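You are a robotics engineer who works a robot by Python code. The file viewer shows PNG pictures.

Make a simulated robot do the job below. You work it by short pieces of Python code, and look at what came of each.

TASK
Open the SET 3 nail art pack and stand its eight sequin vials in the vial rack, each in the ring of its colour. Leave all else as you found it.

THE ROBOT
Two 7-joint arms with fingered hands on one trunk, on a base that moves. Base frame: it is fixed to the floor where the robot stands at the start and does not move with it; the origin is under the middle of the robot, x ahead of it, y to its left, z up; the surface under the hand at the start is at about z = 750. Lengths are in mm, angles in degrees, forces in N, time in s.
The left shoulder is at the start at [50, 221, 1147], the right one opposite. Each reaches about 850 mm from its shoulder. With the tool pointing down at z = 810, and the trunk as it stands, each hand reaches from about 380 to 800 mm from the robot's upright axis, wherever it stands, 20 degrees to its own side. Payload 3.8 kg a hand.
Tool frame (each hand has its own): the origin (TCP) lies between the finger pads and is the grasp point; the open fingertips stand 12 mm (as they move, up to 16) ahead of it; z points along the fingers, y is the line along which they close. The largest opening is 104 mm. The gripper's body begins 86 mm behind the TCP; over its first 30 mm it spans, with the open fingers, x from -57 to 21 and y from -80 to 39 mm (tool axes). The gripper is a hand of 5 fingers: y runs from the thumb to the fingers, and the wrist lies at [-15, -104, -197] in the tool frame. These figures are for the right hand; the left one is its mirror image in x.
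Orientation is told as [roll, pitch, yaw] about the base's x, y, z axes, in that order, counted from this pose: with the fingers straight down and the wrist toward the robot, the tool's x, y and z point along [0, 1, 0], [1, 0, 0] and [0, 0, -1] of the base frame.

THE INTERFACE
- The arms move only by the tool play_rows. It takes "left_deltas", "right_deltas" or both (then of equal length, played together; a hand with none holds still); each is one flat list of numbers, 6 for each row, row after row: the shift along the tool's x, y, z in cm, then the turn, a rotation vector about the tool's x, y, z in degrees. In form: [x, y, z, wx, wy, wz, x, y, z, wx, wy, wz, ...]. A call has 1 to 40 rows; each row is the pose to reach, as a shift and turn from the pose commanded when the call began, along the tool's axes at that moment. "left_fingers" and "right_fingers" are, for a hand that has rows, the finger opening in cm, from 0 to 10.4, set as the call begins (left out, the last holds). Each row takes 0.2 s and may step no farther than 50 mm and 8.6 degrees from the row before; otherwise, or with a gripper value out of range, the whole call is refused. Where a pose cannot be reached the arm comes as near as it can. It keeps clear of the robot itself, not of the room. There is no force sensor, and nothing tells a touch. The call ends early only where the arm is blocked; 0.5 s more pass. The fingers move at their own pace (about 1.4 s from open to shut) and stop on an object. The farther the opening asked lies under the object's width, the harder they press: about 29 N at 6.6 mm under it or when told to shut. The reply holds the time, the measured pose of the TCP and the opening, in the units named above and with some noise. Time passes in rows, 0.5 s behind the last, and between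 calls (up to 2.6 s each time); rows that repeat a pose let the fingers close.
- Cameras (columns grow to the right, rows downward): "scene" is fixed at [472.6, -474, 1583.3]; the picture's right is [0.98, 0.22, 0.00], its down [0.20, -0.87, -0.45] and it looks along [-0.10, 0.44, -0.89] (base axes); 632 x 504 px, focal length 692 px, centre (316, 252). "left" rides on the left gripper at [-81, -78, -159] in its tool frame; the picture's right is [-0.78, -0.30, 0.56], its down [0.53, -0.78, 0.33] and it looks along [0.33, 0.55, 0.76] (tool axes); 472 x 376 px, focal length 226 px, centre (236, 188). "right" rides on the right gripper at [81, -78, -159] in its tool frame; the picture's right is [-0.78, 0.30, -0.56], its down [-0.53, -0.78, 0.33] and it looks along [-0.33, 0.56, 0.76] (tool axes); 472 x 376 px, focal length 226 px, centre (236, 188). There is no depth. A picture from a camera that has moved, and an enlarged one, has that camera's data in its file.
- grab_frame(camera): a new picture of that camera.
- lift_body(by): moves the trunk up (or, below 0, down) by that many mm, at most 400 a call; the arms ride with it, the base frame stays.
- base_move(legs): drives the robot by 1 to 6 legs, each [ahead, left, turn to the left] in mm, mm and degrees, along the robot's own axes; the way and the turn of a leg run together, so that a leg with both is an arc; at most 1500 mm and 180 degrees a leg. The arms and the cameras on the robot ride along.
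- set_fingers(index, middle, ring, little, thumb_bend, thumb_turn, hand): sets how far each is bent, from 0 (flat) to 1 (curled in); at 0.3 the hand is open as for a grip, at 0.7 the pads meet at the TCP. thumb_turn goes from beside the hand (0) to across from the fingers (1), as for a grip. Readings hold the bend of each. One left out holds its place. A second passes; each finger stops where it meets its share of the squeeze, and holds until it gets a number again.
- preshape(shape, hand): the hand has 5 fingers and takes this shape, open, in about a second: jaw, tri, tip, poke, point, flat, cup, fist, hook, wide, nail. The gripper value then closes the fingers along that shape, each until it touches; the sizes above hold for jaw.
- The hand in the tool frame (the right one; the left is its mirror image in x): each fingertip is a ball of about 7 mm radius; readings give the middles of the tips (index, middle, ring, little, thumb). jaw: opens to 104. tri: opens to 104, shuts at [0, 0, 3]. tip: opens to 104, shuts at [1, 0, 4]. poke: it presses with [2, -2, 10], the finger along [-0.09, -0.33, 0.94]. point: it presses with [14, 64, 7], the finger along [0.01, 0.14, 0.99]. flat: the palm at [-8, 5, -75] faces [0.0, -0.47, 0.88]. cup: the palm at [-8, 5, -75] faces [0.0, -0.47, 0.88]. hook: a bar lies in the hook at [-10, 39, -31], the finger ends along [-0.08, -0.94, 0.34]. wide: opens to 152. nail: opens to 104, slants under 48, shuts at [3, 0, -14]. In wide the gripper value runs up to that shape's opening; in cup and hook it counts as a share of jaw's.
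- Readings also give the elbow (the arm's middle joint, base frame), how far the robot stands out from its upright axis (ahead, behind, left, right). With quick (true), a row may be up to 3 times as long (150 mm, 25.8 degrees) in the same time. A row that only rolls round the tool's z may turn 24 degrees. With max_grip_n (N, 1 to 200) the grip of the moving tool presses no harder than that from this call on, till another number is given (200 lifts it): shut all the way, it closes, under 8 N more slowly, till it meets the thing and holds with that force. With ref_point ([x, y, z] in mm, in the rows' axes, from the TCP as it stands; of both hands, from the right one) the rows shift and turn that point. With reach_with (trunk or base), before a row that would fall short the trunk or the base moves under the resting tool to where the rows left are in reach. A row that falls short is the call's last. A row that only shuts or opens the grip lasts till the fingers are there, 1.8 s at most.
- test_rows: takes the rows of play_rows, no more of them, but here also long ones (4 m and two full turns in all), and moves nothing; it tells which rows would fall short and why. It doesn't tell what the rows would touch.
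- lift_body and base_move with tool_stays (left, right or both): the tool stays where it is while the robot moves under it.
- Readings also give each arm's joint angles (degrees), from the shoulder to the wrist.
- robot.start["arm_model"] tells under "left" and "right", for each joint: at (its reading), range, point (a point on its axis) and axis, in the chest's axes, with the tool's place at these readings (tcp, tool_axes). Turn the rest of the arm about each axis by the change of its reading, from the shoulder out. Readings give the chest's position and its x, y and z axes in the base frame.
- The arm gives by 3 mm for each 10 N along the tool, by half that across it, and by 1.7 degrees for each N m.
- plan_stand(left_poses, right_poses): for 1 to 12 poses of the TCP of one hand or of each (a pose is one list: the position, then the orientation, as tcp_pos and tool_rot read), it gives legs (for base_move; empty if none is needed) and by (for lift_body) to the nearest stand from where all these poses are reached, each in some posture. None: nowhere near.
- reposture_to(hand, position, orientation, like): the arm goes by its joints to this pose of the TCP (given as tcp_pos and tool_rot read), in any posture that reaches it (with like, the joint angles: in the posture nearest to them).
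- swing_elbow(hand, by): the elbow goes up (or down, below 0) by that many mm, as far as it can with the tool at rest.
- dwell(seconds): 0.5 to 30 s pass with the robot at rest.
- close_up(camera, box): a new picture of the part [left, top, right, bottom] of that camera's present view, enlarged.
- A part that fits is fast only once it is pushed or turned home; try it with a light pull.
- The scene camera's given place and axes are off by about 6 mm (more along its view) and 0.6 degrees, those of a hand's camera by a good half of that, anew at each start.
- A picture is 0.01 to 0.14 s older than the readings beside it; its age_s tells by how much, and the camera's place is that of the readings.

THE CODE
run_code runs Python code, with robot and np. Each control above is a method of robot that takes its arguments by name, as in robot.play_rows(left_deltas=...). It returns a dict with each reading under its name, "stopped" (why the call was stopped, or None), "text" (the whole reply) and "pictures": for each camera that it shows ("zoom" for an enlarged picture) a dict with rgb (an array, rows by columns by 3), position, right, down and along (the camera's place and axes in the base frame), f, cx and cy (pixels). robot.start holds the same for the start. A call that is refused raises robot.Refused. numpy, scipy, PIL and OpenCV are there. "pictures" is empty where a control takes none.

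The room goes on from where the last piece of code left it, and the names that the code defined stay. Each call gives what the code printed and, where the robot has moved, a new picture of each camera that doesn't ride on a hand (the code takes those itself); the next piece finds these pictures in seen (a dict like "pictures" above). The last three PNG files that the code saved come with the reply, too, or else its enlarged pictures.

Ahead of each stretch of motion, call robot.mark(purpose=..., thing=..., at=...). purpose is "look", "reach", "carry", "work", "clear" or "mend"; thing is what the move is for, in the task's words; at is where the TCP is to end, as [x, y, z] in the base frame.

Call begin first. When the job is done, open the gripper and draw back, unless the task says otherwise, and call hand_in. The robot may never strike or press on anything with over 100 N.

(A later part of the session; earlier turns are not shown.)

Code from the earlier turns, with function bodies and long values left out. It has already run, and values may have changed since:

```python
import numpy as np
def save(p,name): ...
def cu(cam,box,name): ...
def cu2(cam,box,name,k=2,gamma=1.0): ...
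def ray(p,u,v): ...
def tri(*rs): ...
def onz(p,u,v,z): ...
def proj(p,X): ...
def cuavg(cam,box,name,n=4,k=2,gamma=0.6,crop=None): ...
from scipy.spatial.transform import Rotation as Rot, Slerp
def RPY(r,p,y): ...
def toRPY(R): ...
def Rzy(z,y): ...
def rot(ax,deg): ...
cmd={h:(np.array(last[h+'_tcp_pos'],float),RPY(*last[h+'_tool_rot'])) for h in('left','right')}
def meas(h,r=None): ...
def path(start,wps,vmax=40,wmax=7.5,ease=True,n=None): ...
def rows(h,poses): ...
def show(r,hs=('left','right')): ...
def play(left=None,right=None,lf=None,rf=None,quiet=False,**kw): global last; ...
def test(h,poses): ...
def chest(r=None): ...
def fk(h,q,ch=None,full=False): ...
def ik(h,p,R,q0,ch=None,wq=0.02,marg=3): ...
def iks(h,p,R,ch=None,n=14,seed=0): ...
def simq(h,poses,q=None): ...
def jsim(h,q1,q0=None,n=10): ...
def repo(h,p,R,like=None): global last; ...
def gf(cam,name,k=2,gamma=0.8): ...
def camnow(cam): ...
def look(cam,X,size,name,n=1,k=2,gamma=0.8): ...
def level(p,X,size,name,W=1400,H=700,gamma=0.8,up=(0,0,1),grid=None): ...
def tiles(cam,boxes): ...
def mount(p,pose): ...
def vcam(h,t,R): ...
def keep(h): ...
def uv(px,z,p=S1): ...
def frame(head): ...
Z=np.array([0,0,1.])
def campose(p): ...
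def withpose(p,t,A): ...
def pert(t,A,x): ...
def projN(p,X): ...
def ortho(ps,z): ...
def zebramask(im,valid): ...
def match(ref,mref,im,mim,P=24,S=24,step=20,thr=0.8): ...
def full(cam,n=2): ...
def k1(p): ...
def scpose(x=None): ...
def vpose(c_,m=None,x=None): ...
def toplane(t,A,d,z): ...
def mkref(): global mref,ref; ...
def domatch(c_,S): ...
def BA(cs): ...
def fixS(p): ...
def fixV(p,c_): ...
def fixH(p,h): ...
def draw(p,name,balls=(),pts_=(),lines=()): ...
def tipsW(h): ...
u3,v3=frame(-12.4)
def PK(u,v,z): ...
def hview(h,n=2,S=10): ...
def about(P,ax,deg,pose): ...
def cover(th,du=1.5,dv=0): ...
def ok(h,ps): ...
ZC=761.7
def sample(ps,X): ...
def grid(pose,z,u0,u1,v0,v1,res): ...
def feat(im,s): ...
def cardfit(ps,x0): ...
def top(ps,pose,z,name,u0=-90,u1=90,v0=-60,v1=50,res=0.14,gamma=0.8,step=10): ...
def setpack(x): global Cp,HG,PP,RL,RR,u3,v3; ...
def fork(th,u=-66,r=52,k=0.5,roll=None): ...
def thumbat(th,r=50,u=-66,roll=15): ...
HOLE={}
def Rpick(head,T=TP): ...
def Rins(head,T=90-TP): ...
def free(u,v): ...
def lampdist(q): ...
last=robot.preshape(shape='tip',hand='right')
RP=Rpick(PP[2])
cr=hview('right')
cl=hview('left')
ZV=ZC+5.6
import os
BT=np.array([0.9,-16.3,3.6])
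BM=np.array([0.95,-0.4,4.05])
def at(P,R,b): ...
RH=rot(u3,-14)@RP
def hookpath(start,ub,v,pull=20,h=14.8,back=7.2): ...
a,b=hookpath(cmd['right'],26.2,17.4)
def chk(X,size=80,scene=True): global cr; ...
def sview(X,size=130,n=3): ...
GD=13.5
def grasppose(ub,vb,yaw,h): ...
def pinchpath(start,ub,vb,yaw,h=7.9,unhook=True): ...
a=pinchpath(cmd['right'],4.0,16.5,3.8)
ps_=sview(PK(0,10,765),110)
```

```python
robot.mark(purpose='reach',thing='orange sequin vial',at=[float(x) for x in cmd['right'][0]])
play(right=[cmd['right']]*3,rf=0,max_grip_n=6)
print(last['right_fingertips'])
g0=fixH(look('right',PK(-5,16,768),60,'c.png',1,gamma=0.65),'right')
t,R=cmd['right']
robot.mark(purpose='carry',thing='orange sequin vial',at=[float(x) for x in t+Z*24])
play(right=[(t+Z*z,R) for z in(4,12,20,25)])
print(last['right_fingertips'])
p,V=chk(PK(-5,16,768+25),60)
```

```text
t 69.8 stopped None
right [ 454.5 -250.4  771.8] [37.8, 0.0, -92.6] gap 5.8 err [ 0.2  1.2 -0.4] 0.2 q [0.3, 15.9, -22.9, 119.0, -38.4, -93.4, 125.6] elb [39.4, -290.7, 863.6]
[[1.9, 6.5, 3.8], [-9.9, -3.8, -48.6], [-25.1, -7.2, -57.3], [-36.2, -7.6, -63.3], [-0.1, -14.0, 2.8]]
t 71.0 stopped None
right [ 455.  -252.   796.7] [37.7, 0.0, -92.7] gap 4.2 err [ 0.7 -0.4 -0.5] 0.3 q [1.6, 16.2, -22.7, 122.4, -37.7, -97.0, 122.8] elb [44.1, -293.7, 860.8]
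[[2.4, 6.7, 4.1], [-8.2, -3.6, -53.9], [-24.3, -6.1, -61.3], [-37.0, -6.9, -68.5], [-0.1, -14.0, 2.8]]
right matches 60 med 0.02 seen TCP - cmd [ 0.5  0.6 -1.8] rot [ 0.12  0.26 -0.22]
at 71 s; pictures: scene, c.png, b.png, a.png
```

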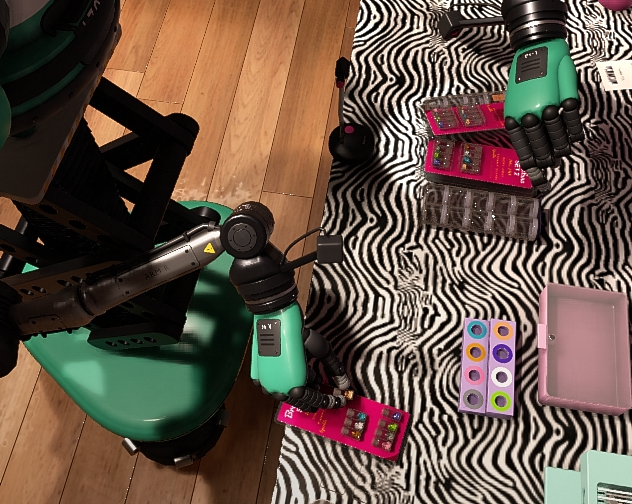

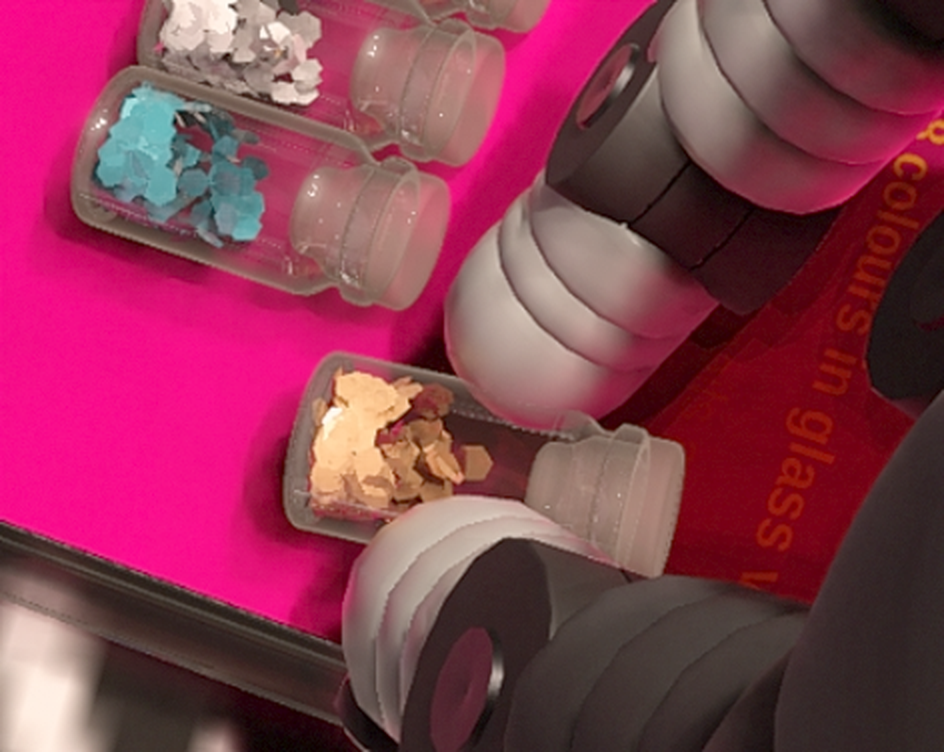

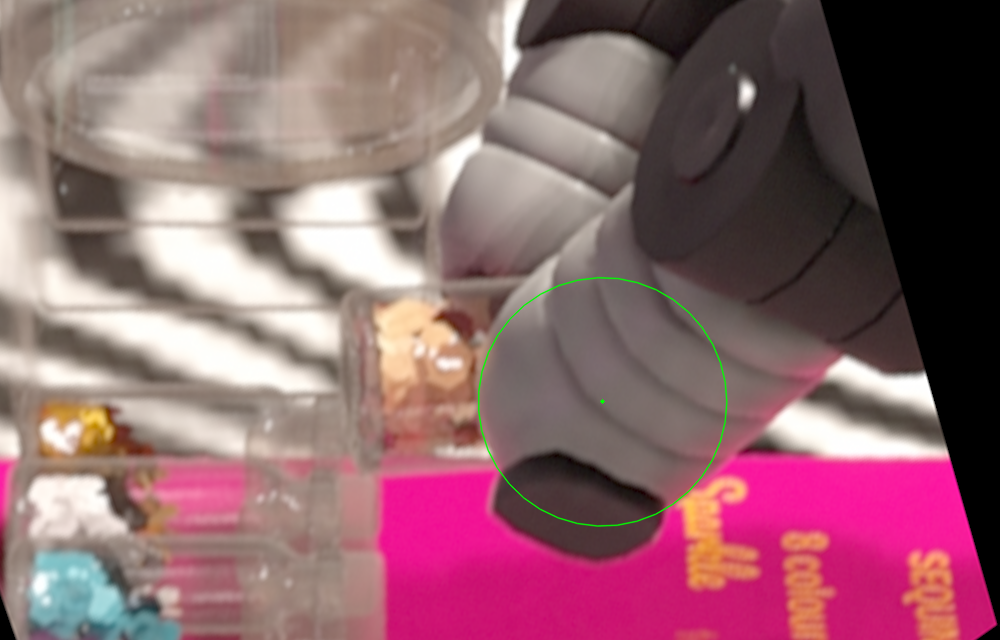

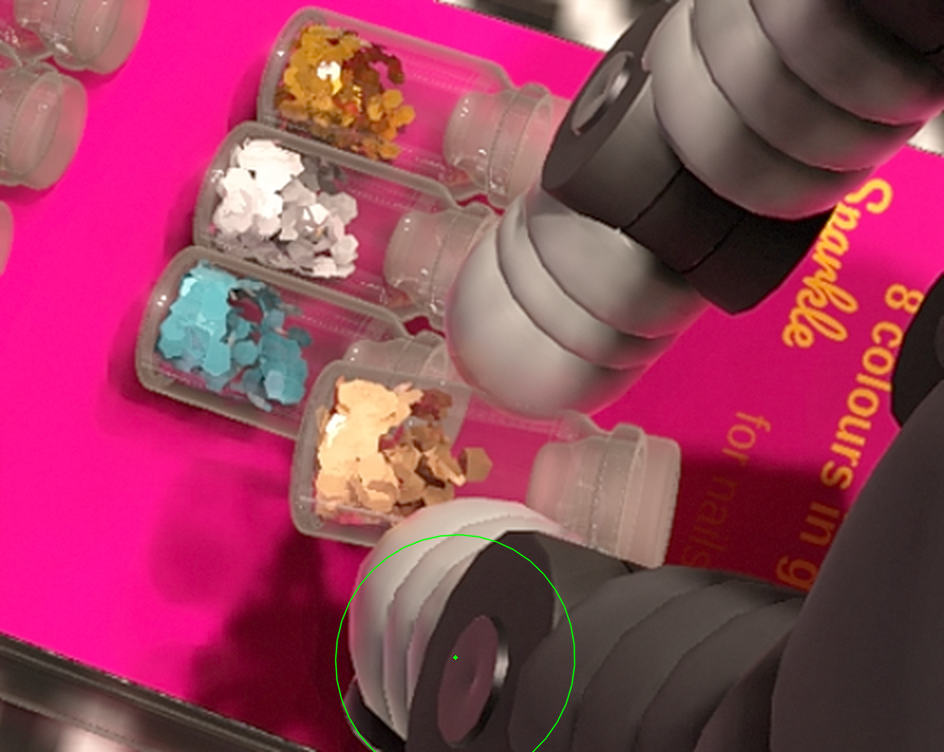

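```python
X=PK(-5,17,768+25)
Z1=fixV(look('right',X,45,'a.png',3,gamma=0.6),cr)
Z2=fixS(look('scene',X,50,'b.png',4,k=1,gamma=0.6))
Z3=level(fixV(look('left',X,60,'c.png',4,gamma=0.5),cl),X,50,'c.png',W=900,H=700,gamma=0.55)
```

```text
at 71 s; pictures: a.png, b.png, c.png
```

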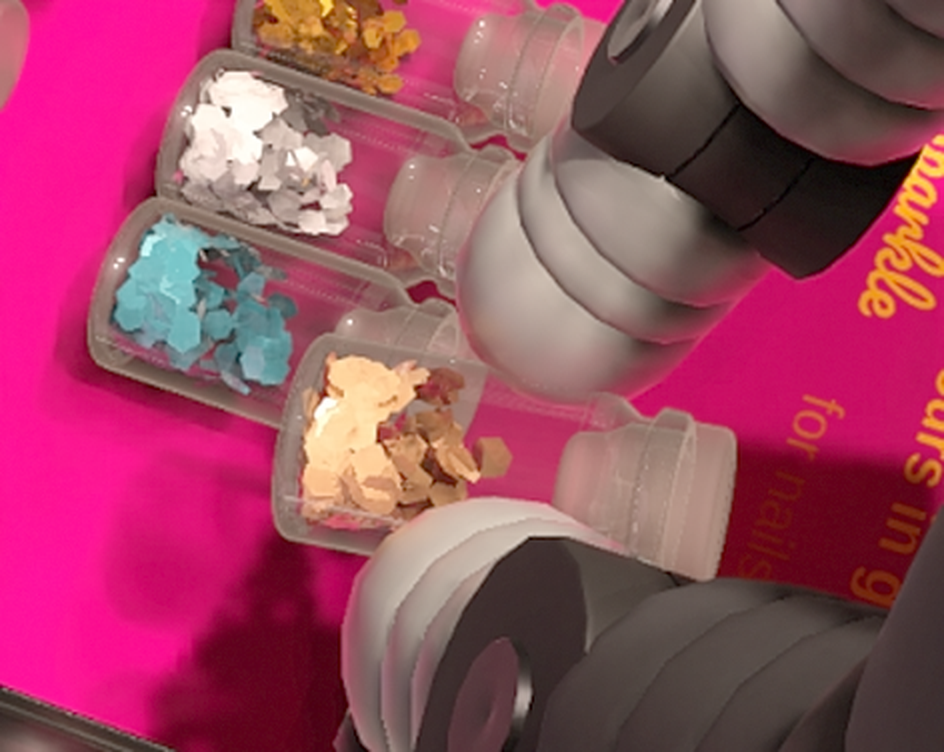

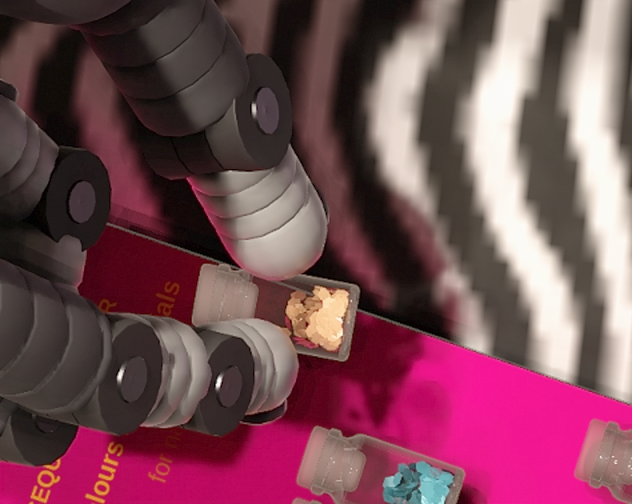

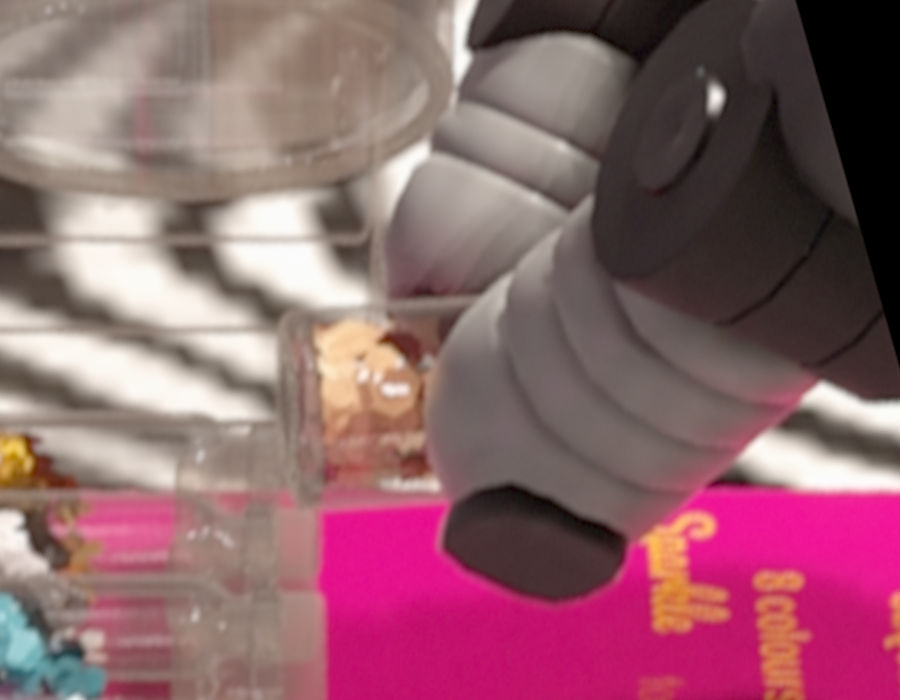

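```python
t,R=cr['tcp'];tc,Rc=cmd['right']
def rep(n,*rs):
    x,e=tri(*[ray(*r) for r in rs]);print(n,x,e,'tool(seen)',(R.T@(x-t)).round(1),'tool(cmd)',(Rc.T@(x-tc)).round(1));return x
xb=rep('bottom',(Z1,297,437),(Z2,354,324),(Z3,288,408))
xc=rep('cap',(Z1,722,503),(Z2,196,293))
rep('thumb',(Z1,476,635),(Z2,276,227),(Z3,558,420));rep('index',(Z1,570,285),(Z2,250,368),(Z3,500,265))
ax=(xc-xb);print(np.linalg.norm(ax),ax/np.linalg.norm(ax),Rc.T@ax/np.linalg.norm(ax))
```

```text
bottom [ 471.5 -248.1  791. ] [0.2, 0.1, 0.1] tool(seen) [10.4 -3.7 13.6] tool(cmd) [ 9.6 -4.3 15.4]
cap [ 448.1 -249.2  792.2] [0.1, 0.1] tool(seen) [-7.3 -1.4 -1.6] tool(cmd) [-8.1 -2.1  0.1]
thumb [ 457.8 -237.8  794.7] [0.6, 0.5, 0.3] tool(seen) [  1.4 -13.3   2. ] tool(cmd) [  0.7 -13.9   3.7]
index [ 458.5 -258.7  794.3] [0.5, 0.4, 0.1] tool(seen) [2.5 7.5 3.4] tool(cmd) [1.8 6.9 5.1]
23.456555586871637 [-0.99758892 -0.04689521  0.05115841] [-0.75217943  0.09140628 -0.65258793]
at 71 s; pictures: none, as the robot has not moved
```

```python
for i,n in enumerate(['teal','gold','pink','silver']): HOLE[n]=np.array([606.3+2.17*i,-123.0-29.87*i,765.6])
for i,n in enumerate(['orange','purple','white','green']): HOLE[n]=np.array([637.2+2.13*i,-120.7-29.93*i,774.6])
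def upright(a,head=-12):
    R=Rins(head);w=R@a/np.linalg.norm(a);c=np.cross(w,Z)
    return Rot.from_rotvec(c/np.linalg.norm(c)*np.arcsin(np.linalg.norm(c))).as_matrix()@R
def inspose(n,vb,R,h): return at(HOLE[n]+Z*h,R,vb)
def geo(Ra,Rb,Rm,s):
    if s<0.5: return Ra@Rot.from_rotvec(Rot.from_matrix(Ra.T@Rm).as_rotvec()*2*s).as_matrix()
    return Rm@Rot.from_rotvec(Rot.from_matrix(Rm.T@Rb).as_rotvec()*(2*s-1)).as_matrix()
def swing(A,B,zmid,Rm=None,wmax=8.4,za=0.0):
    Rm=RPY(0,-42,-10) if Rm is None else Rm
    ang=2*max(np.degrees(Rot.from_matrix(A[1].T@Rm).magnitude()),np.degrees(Rot.from_matrix(B[1].T@Rm).magnitude()))
    n=int(np.ceil(ang/wmax+1.0));w=np.ones(n);w[0]=w[-1]=0.5;S=np.cumsum(w)/w.sum();out=[]
    for s in S:
        e=s*s*(3-2*s);p=A[0]*(1-e)+B[0]*e;b=np.sin(np.pi*s)**0.7 if 0<s<1 else 0
        p=p.copy();p[2]+=b*max(0,zmid-(A[0][2]+B[0][2])/2)
        out.append((p,geo(A[1],B[1],Rm,s)))
    return out
VB=np.array([10.4,-3.7,13.6])+np.array([-0.6,0,1.2]);VA=np.array([-0.752,0.091,-0.653])
RI=upright(VA);B=inspose('orange',VB,RI,9)
ps=swing(cmd['right'],B,835)
CAMC=np.array([86,-86,-170.])
for p,R in ps:print(p.round(0),toRPY(R),'cam',(p+R@CAMC).round(0),'thenar',(p+R@[10,-80,-90]).round(0))
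simq('right',ps);print(ok('right',ps))
```

```text
[ 455. -251.  803.] [ 37.9  -2.7 -89.6] cam [ 417. -157.  986.] thenar [ 407. -168.  876.]
[ 457. -250.  810.] [ 37.3  -8.1 -83.6] cam [ 410. -143.  983.] thenar [ 401. -165.  875.]
[ 461. -246.  815.] [ 36.1 -13.4 -77.5] cam [ 404. -129.  978.] thenar [ 397. -162.  873.]
[ 468. -242.  820.] [ 34.2 -18.6 -71. ] cam [ 398. -116.  971.] thenar [ 395. -160.  870.]
[ 475. -236.  823.] [ 31.7 -23.5 -64.2] cam [ 394. -104.  963.] thenar [ 394. -157.  867.]
[ 485. -229.  827.] [ 28.4 -28.1 -56.9] cam [390. -93. 954.] thenar [ 396. -155.  863.]
[ 495. -221.  829.] [ 24.4 -32.3 -48.9] cam [387. -84. 945.] thenar [ 399. -154.  860.]
[ 506. -213.  832.] [ 19.4 -35.9 -40.2] cam [384. -77. 934.] thenar [ 404. -153.  856.]
[ 518. -204.  833.] [ 13.7 -38.8 -30.7] cam [383. -73. 924.] thenar [ 411. -153.  853.]
[ 531. -194.  834.] [  7.1 -40.9 -20.6] cam [383. -70. 914.] thenar [ 418. -153.  851.]
[ 544. -185.  835.] [  0. -42. -10.] cam [384. -69. 904.] thenar [ 428. -154.  848.]
[ 556. -175.  835.] [ -7.7 -42.1   0.9] cam [386. -70. 894.] thenar [ 438. -155.  846.]
[ 569. -166.  834.] [-15.2 -41.2  11.7] cam [388. -73. 884.] thenar [ 449. -156.  845.]
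[ 581. -157.  833.] [-22.3 -39.3  22. ] cam [392. -78. 875.] thenar [ 461. -158.  844.]
[ 592. -148.  832.] [-28.5 -36.4  31.6] cam [396. -84. 868.] thenar [ 473. -161.  844.]
[ 603. -140.  829.] [-33.9 -32.8  40.4] cam [401. -93. 861.] thenar [ 485. -164.  844.]
[ 612. -133.  826.] [-38.4 -28.6  48.4] cam [ 407. -104.  855.] thenar [ 497. -167.  845.]
[ 620. -128.  823.] [-42.  -23.9  55.8] cam [ 413. -116.  851.] thenar [ 509. -170.  845.]
[ 626. -123.  819.] [-44.9 -18.9  62.6] cam [ 419. -129.  847.] thenar [ 520. -174.  846.]
[ 630. -120.  813.] [-47.  -13.5  68.9] cam [ 425. -143.  845.] thenar [ 530. -178.  847.]
[ 633. -118.  807.] [-48.5  -8.   74.9] cam [ 431. -159.  843.] thenar [ 539. -182.  847.]
[ 633. -118.  801.] [-49.   -5.2  77.9] cam [ 433. -167.  839.] thenar [ 542. -184.  845.]
[ 455. -251.  803.] [  1.  18. -24. 124. -39. -96. 121.] 0.0 elb [  45. -302.  864.] wr [ 321. -141.  944.]
[ 457. -250.  810.] [  1.  22. -26. 125. -40. -94. 117.] 0.0 elb [  44. -318.  869.] wr [ 312. -141.  941.]
[ 461. -246.  815.] [  2.  25. -28. 125. -41. -92. 114.] 0.0 elb [  46. -333.  875.] wr [ 306. -141.  937.]
[ 468. -242.  820.] [  2.  28. -30. 125. -42. -89. 110.] 0.0 elb [  50. -346.  881.] wr [ 303. -141.  933.]
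[ 475. -236.  823.] [  4.  31. -32. 125. -42. -86. 107.] 0.0 elb [  56. -358.  887.] wr [ 301. -143.  928.]
[ 485. -229.  827.] [  5.  34. -34. 124. -43. -83. 103.] 0.0 elb [  63. -369.  893.] wr [ 302. -145.  924.]
[ 495. -221.  829.] [  7.  36. -36. 123. -43. -79.  99.] 0.0 elb [  71. -378.  899.] wr [ 304. -147.  920.]
[ 506. -213.  832.] [  9.  38. -38. 122. -43. -75.  95.] 0.0 elb [  80. -386.  905.] wr [ 309. -150.  917.]
[ 518. -204.  833.] [ 12.  40. -40. 121. -42. -71.  91.] 0.0 elb [  89. -393.  912.] wr [ 316. -154.  915.]
[ 531. -194.  834.] [ 15.  41. -42. 119. -41. -66.  86.] 0.0 elb [ 100. -399.  918.] wr [ 324. -158.  913.]
[ 544. -185.  835.] [ 18.  43. -44. 118. -40. -61.  82.] 0.0 elb [ 111. -404.  925.] wr [ 335. -163.  912.]
[ 556. -175.  835.] [ 21.  44. -46. 116. -38. -56.  76.] 0.0 elb [ 123. -408.  931.] wr [ 346. -167.  911.]
[ 569. -166.  834.] [ 25.  45. -49. 114. -36. -52.  71.] 0.0 elb [ 135. -411.  938.] wr [ 359. -171.  912.]
[ 581. -157.  833.] [ 29.  45. -51. 111. -33. -47.  65.] 0.0 elb [ 148. -413.  946.] wr [ 373. -175.  913.]
[ 592. -148.  832.] [ 33.  46. -54. 109. -29. -42.  59.] 0.0 elb [ 161. -415.  955.] wr [ 387. -179.  915.]
[ 603. -140.  829.] [ 38.  47. -58. 106. -25. -37.  52.] 0.0 elb [ 175. -417.  966.] wr [ 401. -183.  917.]
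[ 612. -133.  826.] [ 44.  47. -63. 104. -20. -33.  45.] 0.0 elb [ 189. -419.  978.] wr [ 416. -187.  920.]
[ 620. -128.  823.] [ 50.  48. -68. 101. -14. -28.  38.] 0.0 elb [ 204. -420.  993.] wr [ 430. -191.  924.]
[ 626. -123.  819.] [ 57.  48. -75.  98.  -7. -24.  30.] 0.0 elb [ 219. -420. 1011.] wr [ 444. -195.  927.]
[ 630. -120.  813.] [ 65.  48. -84.  96.  -1. -20.  23.] 0.0 elb [ 235. -420. 1032.] wr [ 456. -198.  930.]
[ 633. -118.  807.] [ 74.  47. -94.  94.   6. -17.  17.] 0.0 elb [ 250. -417. 1055.] wr [ 468. -201.  933.]
[ 633. -118.  801.] [ 78.  47. -99.  92.   8. -15.  14.] 0.0 elb [ 258. -414. 1065.] wr [ 472. -203.  932.]
True
at 71 s; pictures: scene
```

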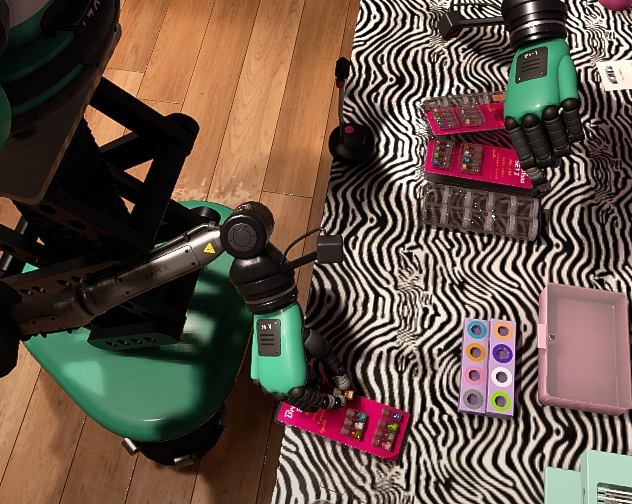

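```python
robot.mark(purpose='carry',thing='orange sequin vial',at=[float(x) for x in B[0]])
play(right=ps)
def vialwire(xb,ax):
    ax=ax/np.linalg.norm(ax);e1=np.cross(ax,[0.6,0.7,0.2]);e1/=np.linalg.norm(e1);e2=np.cross(ax,e1)
    return [[xb+ax*h+r*(e1*np.cos(t)+e2*np.sin(t)) for t in np.linspace(0,6.284,40)] for h,r in((0,5.65),(23.4,4.65))]
def ring(n): return [[HOLE[n]+7.35*np.array([np.cos(t),np.sin(t),0]) for t in np.linspace(0,6.284,40)]]
def inslook(n,h=9,wire=True):
    global cr,Z1,Z2,Z3
    cr=hview('right');X=HOLE[n]+Z*(h+6)
    t,R=cr['tcp'] if 'tcp' in cr else meas('right')
    Z1=level(fixV(look('right',X,70,'a.png',3),cr),X,52,'a.png',W=900,H=800,gamma=0.65)
    Z3=level(fixV(look('left',X,80,'b.png',4),cl),X,52,'b.png',W=900,H=800,gamma=0.6)
    Z2=fixS(look('scene',X,70,'c.png',3,k=1,gamma=0.6))
    xb=t+R@VBs;ax=R@VA
    print('predicted bottom - hole',(xb-HOLE[n]).round(1),'axis',ax.round(3))
    for p,f in((Z1,'a.png'),(Z3,'b.png'),(Z2,'c.png')):
        draw(p,f,lines=(vialwire(xb,ax) if wire else [])+ring(n))
VBs=np.array([10.4,-3.7,13.6])
inslook('orange')
```

```text
t 75.9 stopped None
right [ 633.9 -117.8  801.4] [-49.3, -5.2, 78.3] gap 5.0 err [ 0.9 -0.2  0.4] 0.5 q [76.1, 46.6, -96.7, 91.7, 10.7, -14.2, 10.0] elb [254.5, -413.4, 1058.3]
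right matches 79 med 0.01 seen TCP - cmd [ 2.5 -0.8 -0.8] rot [-0.11 -0.18  0.32]
predicted bottom - hole [ 1.3 -0.6  8.6] axis [-0.003  0.002  1.   ]
at 76 s; pictures: scene, a.png, b.png, c.png
```

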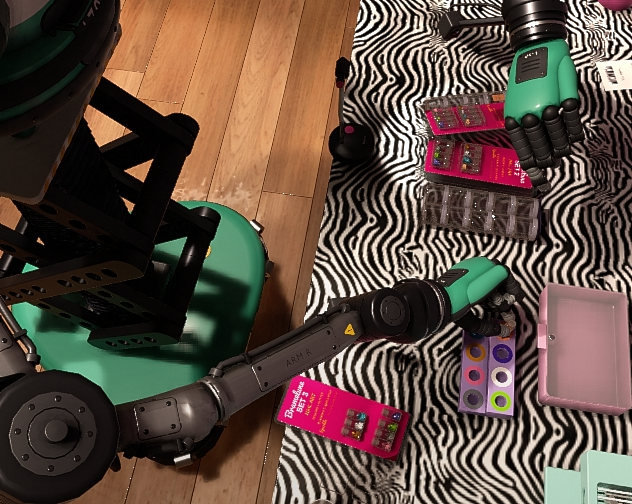

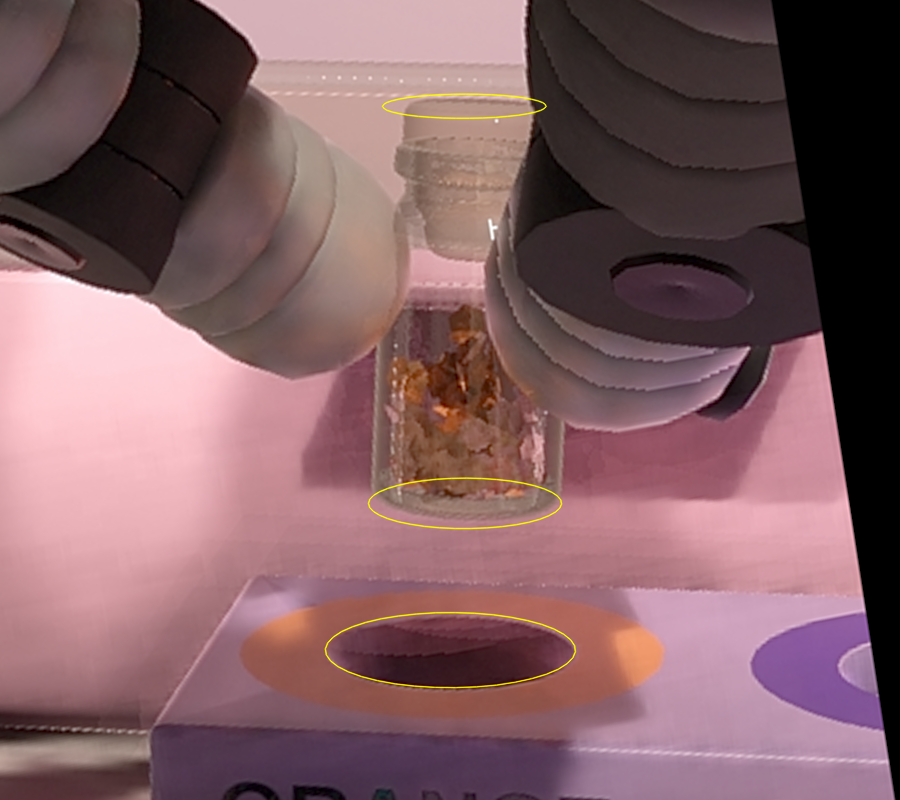

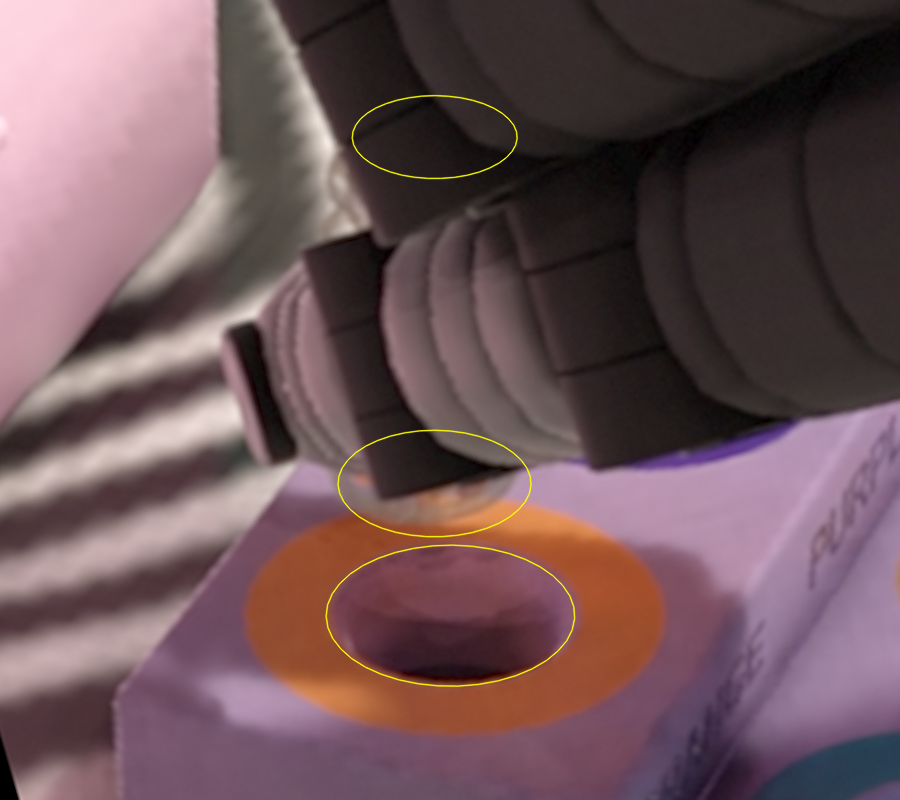

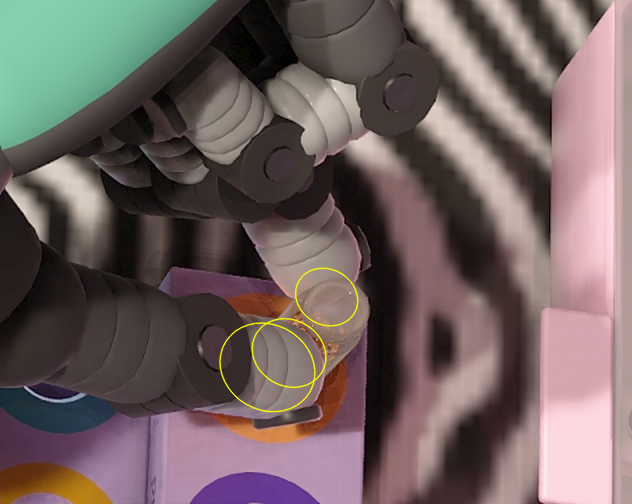

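```python
t,R=cr['tcp'];tc,Rc=cmd['right']
xb=rep('bottom',(Z1,467,493),(Z3,424,470));xc=rep('cap',(Z1,476,111),(Z2,337,307))
print('bottom-hole',(xb-HOLE['orange']).round(1),'axis',((xc-xb)/23.4).round(3),last['right_fingertips'])
```

```text
bottom [ 639.2 -121.4  783.7] [0.1, 0.1] tool(seen) [ 9.6 -3.6 13.8] tool(cmd) [ 8.3 -4.  16.3]
cap [ 640.3 -121.9  805.9] [0.3, 0.3] tool(seen) [-8.  -1.9  0.2] tool(cmd) [-9.2 -2.2  2.7]
bottom-hole [ 2.  -0.7  9.1] axis [ 0.047 -0.021  0.949] [[1.0, 7.2, 3.4], [-9.1, -2.2, -58.3], [-24.7, -4.8, -65.3], [-37.0, -6.2, -69.7], [-0.1, -14.0, 2.8]]
at 76 s; pictures: none, as the robot has not moved
```

```python
def lower(n,xb,depth=4.0):
    tc,Rc=cmd['right'];d=HOLE[n]-xb;h=-d[2];d[2]=0
    ps=[(tc+d-Z*z,Rc) for z in(h*0.35,h*0.8,h+depth*0.55,h+depth)]
    assert ok('right',ps)
    robot.mark(purpose='carry',thing=n+' sequin vial',at=[float(x) for x in ps[-1][0]])
    play(right=ps)
VBs=np.array([9.6,-3.6,13.8])
lower('orange',xb)
inslook('orange',-2)
```

```text
t 77.1 stopped None
right [ 631.6 -117.6  786.2] [-49.2, -5.2, 78.0] gap 4.8 err [ 0.6 -0.7 -1.7] 0.2 q [73.1, 45.9, -94.8, 90.4, 8.5, -13.7, 10.4] elb [255.2, -409.3, 1051.4]
right matches 86 med 0.01 seen TCP - cmd [ 2.4 -0.9 -1. ] rot [ 0.02 -0.02  0.26]
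predicted bottom - hole [-0.2 -0.1 -4.3] axis [-0. -0.  1.]
at 77 s; pictures: scene, a.png, b.png, c.png
```

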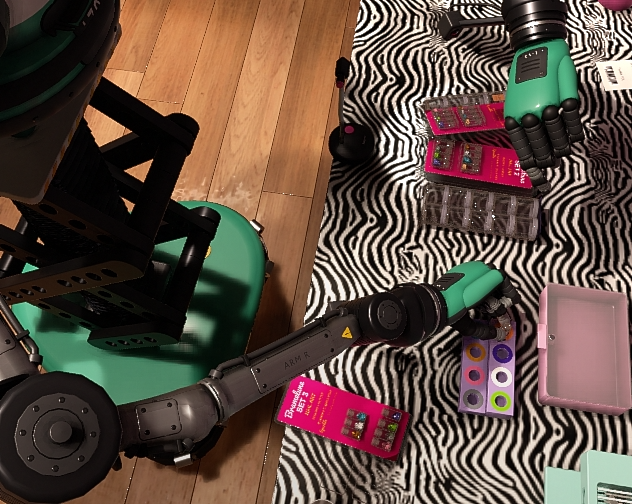

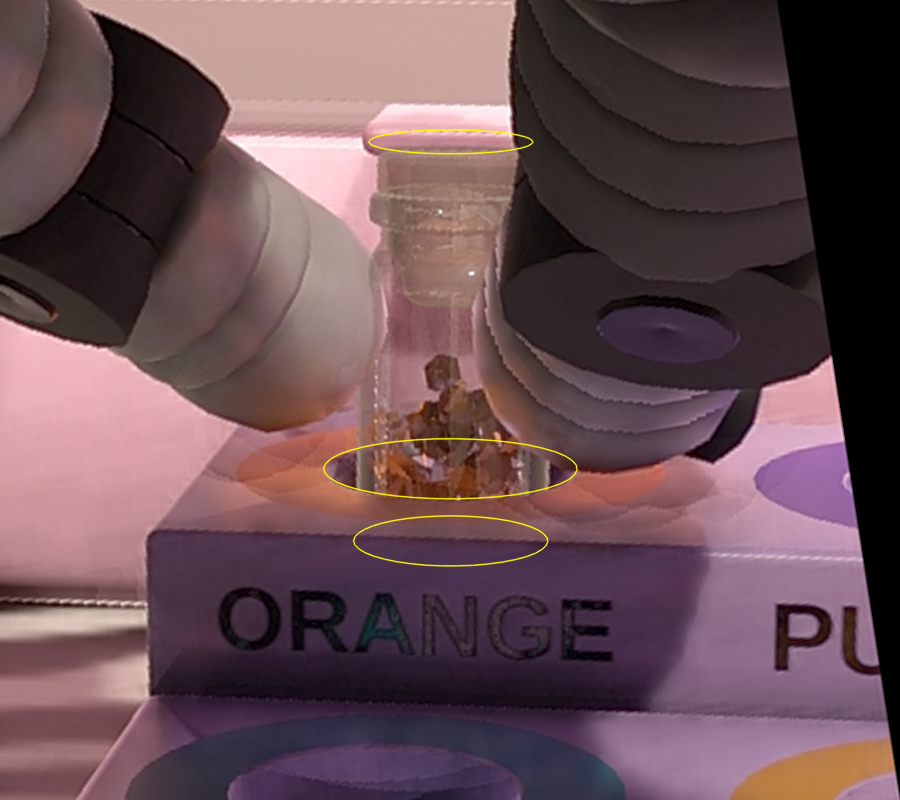

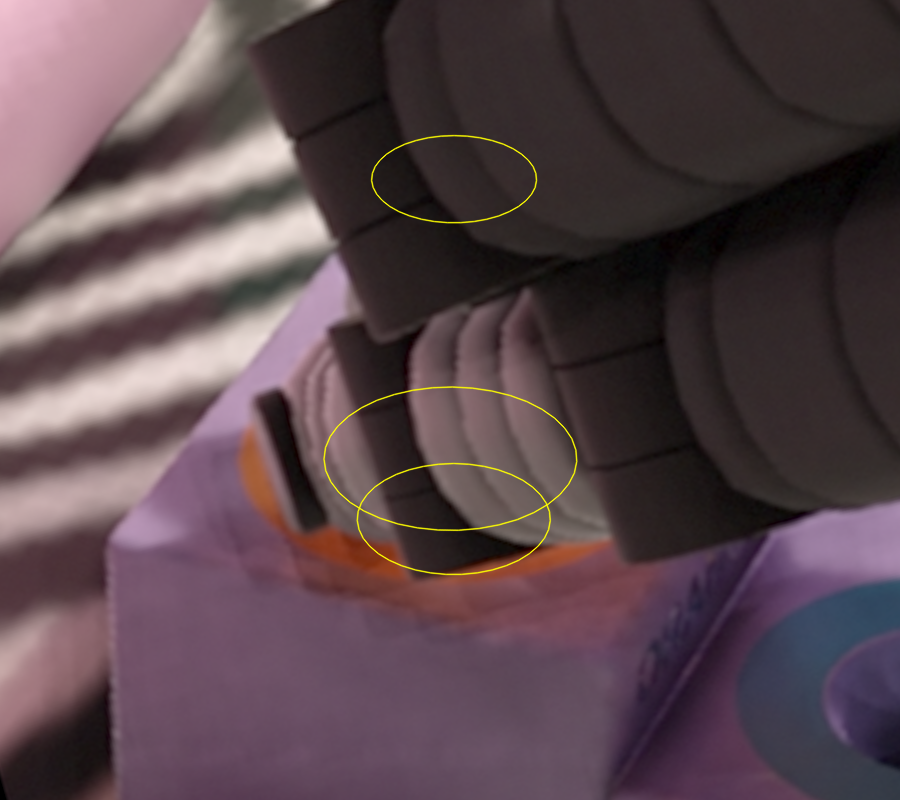

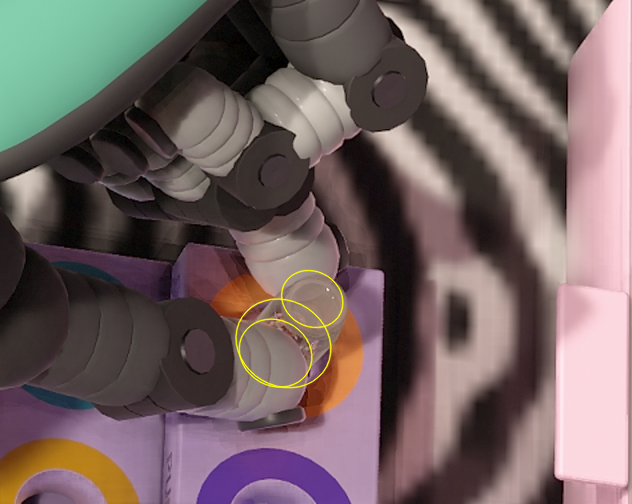

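```python
def release(n):
    tc,Rc=cmd['right'];f=Rc[:,2].copy();f[2]=0;f/=np.linalg.norm(f)
    ps=[(tc,Rc),(tc,Rc),(tc-f*4+Z*3,Rc),(tc-f*12+Z*14,Rc)]
    assert ok('right',ps)
    robot.mark(purpose='clear',thing=n+' sequin vial',at=[float(x) for x in ps[-1][0]])
    play(right=ps,rf=24)
release('orange')
X=HOLE['orange']+Z*6
level(fixH(look('right',X,80,'a.png',2),'right'),X,60,'a.png',W=900,H=700,gamma=0.65)
level(fixV(look('left',X,90,'b.png',3),cl),X,60,'b.png',W=900,H=700,gamma=0.6);
```

```text
t 79.3 stopped None
right [ 619.  -115.4  801.2] [-49.2, -5.3, 77.9] gap 22.9 err [-0.1 -0.1 -0.7] 0.2 q [74.3, 48.4, -95.2, 95.3, 9.4, -16.2, 10.1] elb [244.5, -419.0, 1058.4]
at 79 s; pictures: scene, a.png, b.png
```

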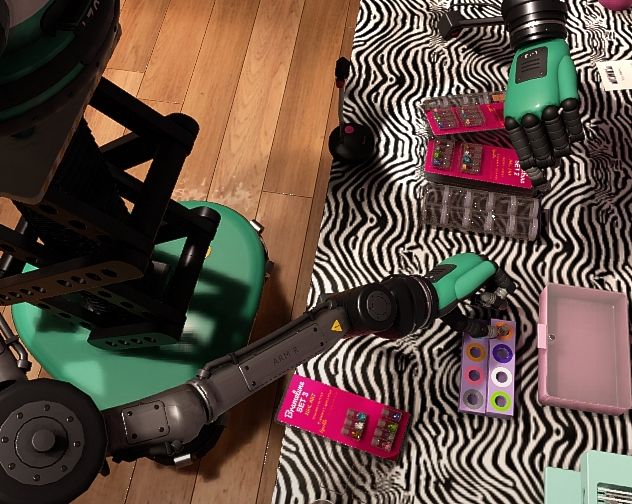

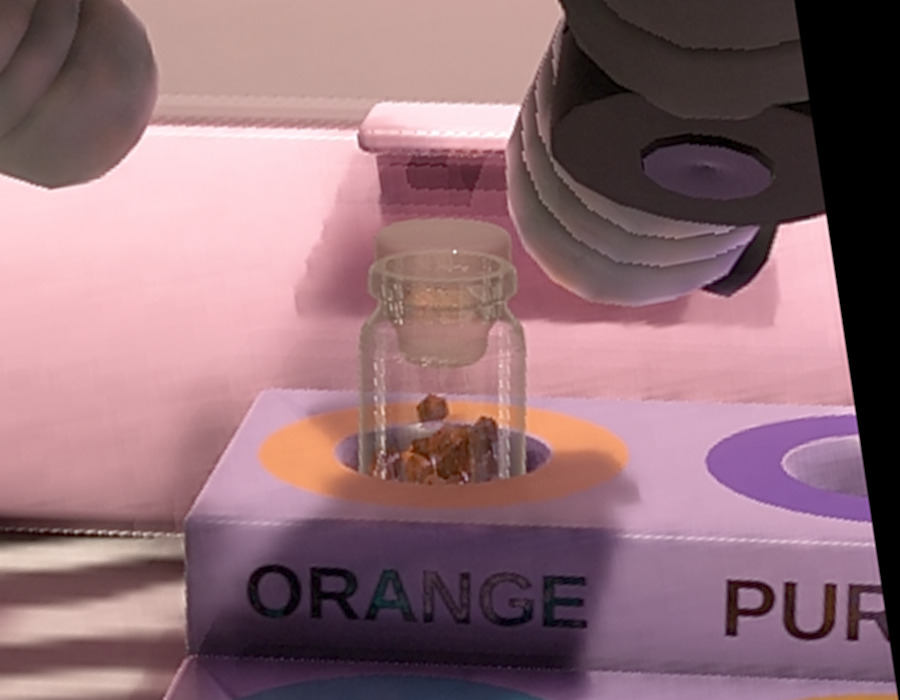

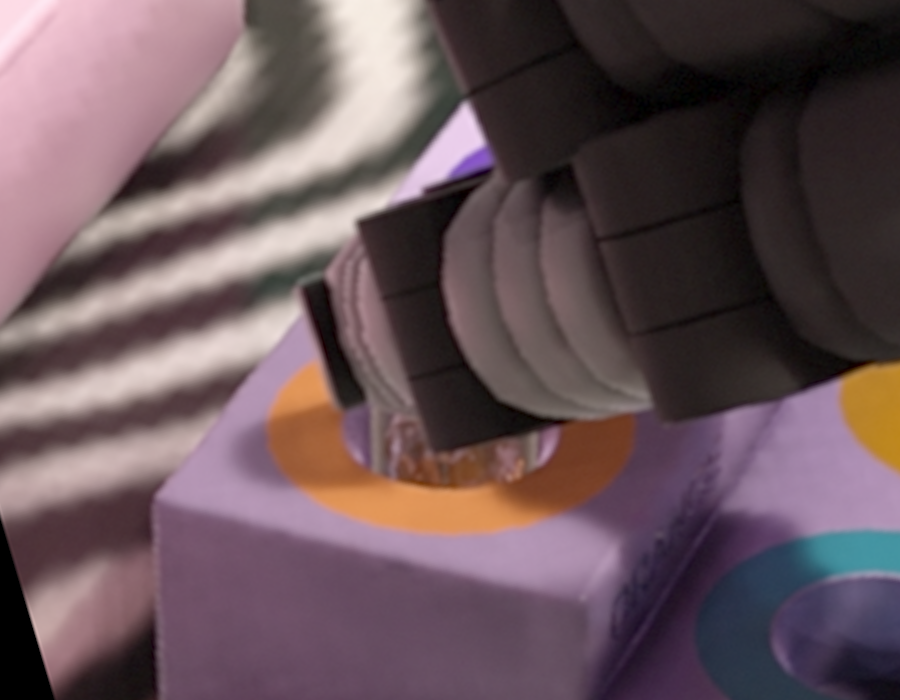

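```python
def packlook(name='c.png',fit=True):
    ps_=sview(PK(0,0,765),175,3)
    if fit: print('card',cardfit([ps_],PP),PP)
    top([ps_],PP,ZV,name,-40,80,-40,40,0.1,0.7,step=10)
packlook()
```

```text
card (array([ 464.8461463 , -267.62385958,   -6.08948208]), np.float64(0.9901121258735657)) [ 465.25 -267.9    -6.36]
at 79 s; pictures: c.png
```

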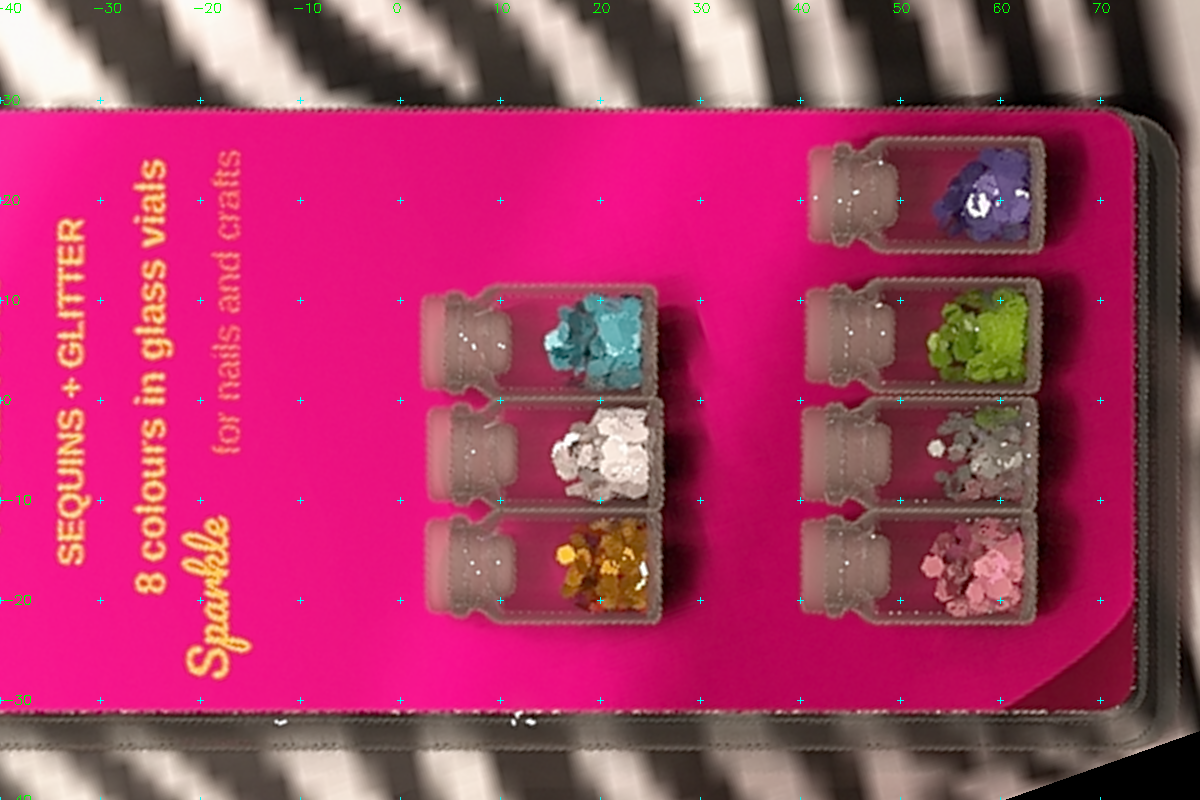

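```python
def gohook(n,ub,v,back=8.0,pull=20):
    B=at(PK(ub+back+0.5,v,ZC+14.8+11),RH,BT)
    ps=swing(cmd['right'],B,835)
    ps+=[at(PK(ub+back,v,ZC+14.8+5),RH,BT),at(PK(ub+back,v,ZC+14.8+1.5),RH,BT),at(PK(ub+back,v,ZC+14.8),RH,BT)]
    b=path(ps[-1],[at(PK(ub+7.2-pull,v,ZC+14.8),RH,BT)],n=5)
    assert ok('right',ps+b)
    robot.mark(purpose='reach',thing=n+' sequin vial',at=[float(x) for x in ps[-1][0]])
    play(right=ps,rf=18)
    return b
b=gohook('teal',25.6,6.3)
print(last['right_fingertips'])
p,V=chk(PK(30,6,770))
```

```text
t 84.6 stopped None
right [ 494.5 -279.5  783.4] [38.0, -13.9, -96.6] gap 19.6 err [-0.2  0.7  0.7] 0.3 q [10.6, 14.9, -26.3, 106.3, -48.3, -97.4, 123.3] elb [90.2, -283.5, 861.9]
[[1.2, 16.3, 3.3], [-8.9, -4.4, -46.8], [-25.1, -7.1, -55.3], [-35.2, -7.9, -61.7], [-0.4, -17.1, 3.4]]
right matches 54 med 0.02 seen TCP - cmd [ 0.3  0.4 -1.5] rot [ 0.09  0.06 -0.25]
at 85 s; pictures: scene, b.png, a.png
```

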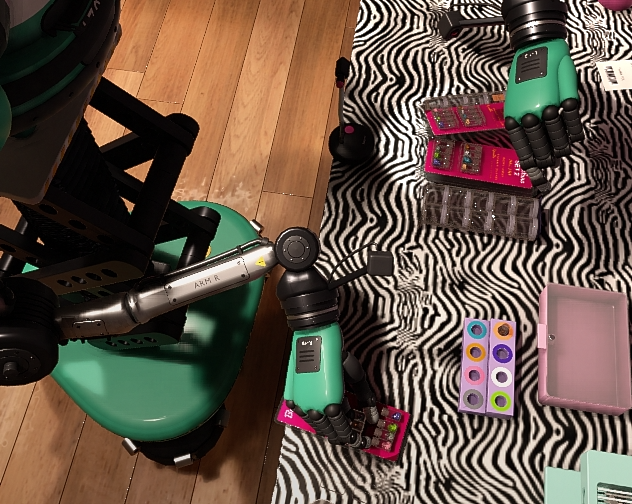

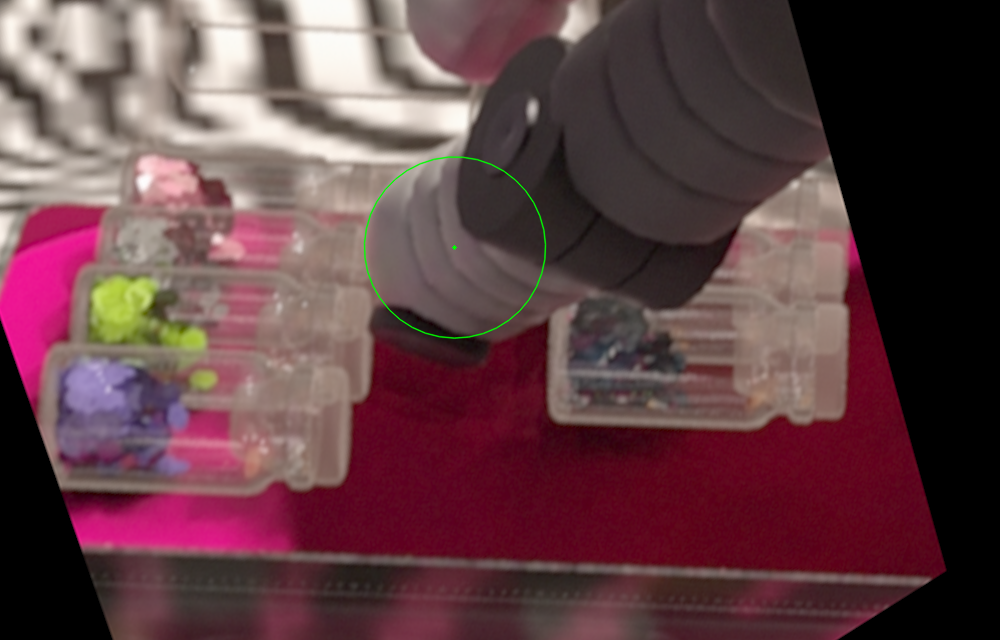

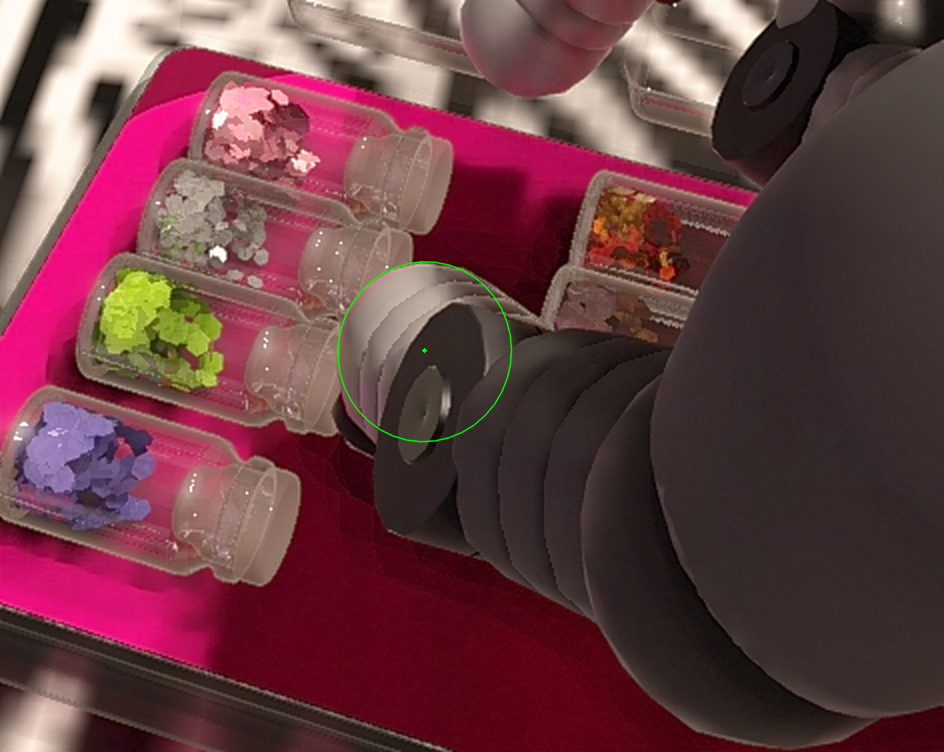

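```python
def pull(n,b,uc=0):
    robot.mark(purpose='work',thing=n+' sequin vial',at=[float(x) for x in b[-1][0]])
    play(right=b)
    ps_=sview(PK(uc+10,0,765),110);top([ps_],PP,ZV,'c.png',uc-30,uc+50,-35,35,0.07,0.55,step=5)
    X=PK(uc,0,768);q=fixV(look('left',X,110,'b.png',3,gamma=0.55),cl);level(q,X,90,'b.png',W=1000,H=600,gamma=0.55)
pull('teal',b)
```

```text
t 85.9 stopped None
right [ 472.9 -277.5  783. ] [37.8, -14.0, -96.5] gap 19.6 err [-1.2  0.4  0.3] 0.3 q [7.1, 15.7, -26.6, 110.1, -49.4, -98.3, 123.6] elb [68.8, -288.4, 861.1]
at 86 s; pictures: scene, c.png, b.png
```

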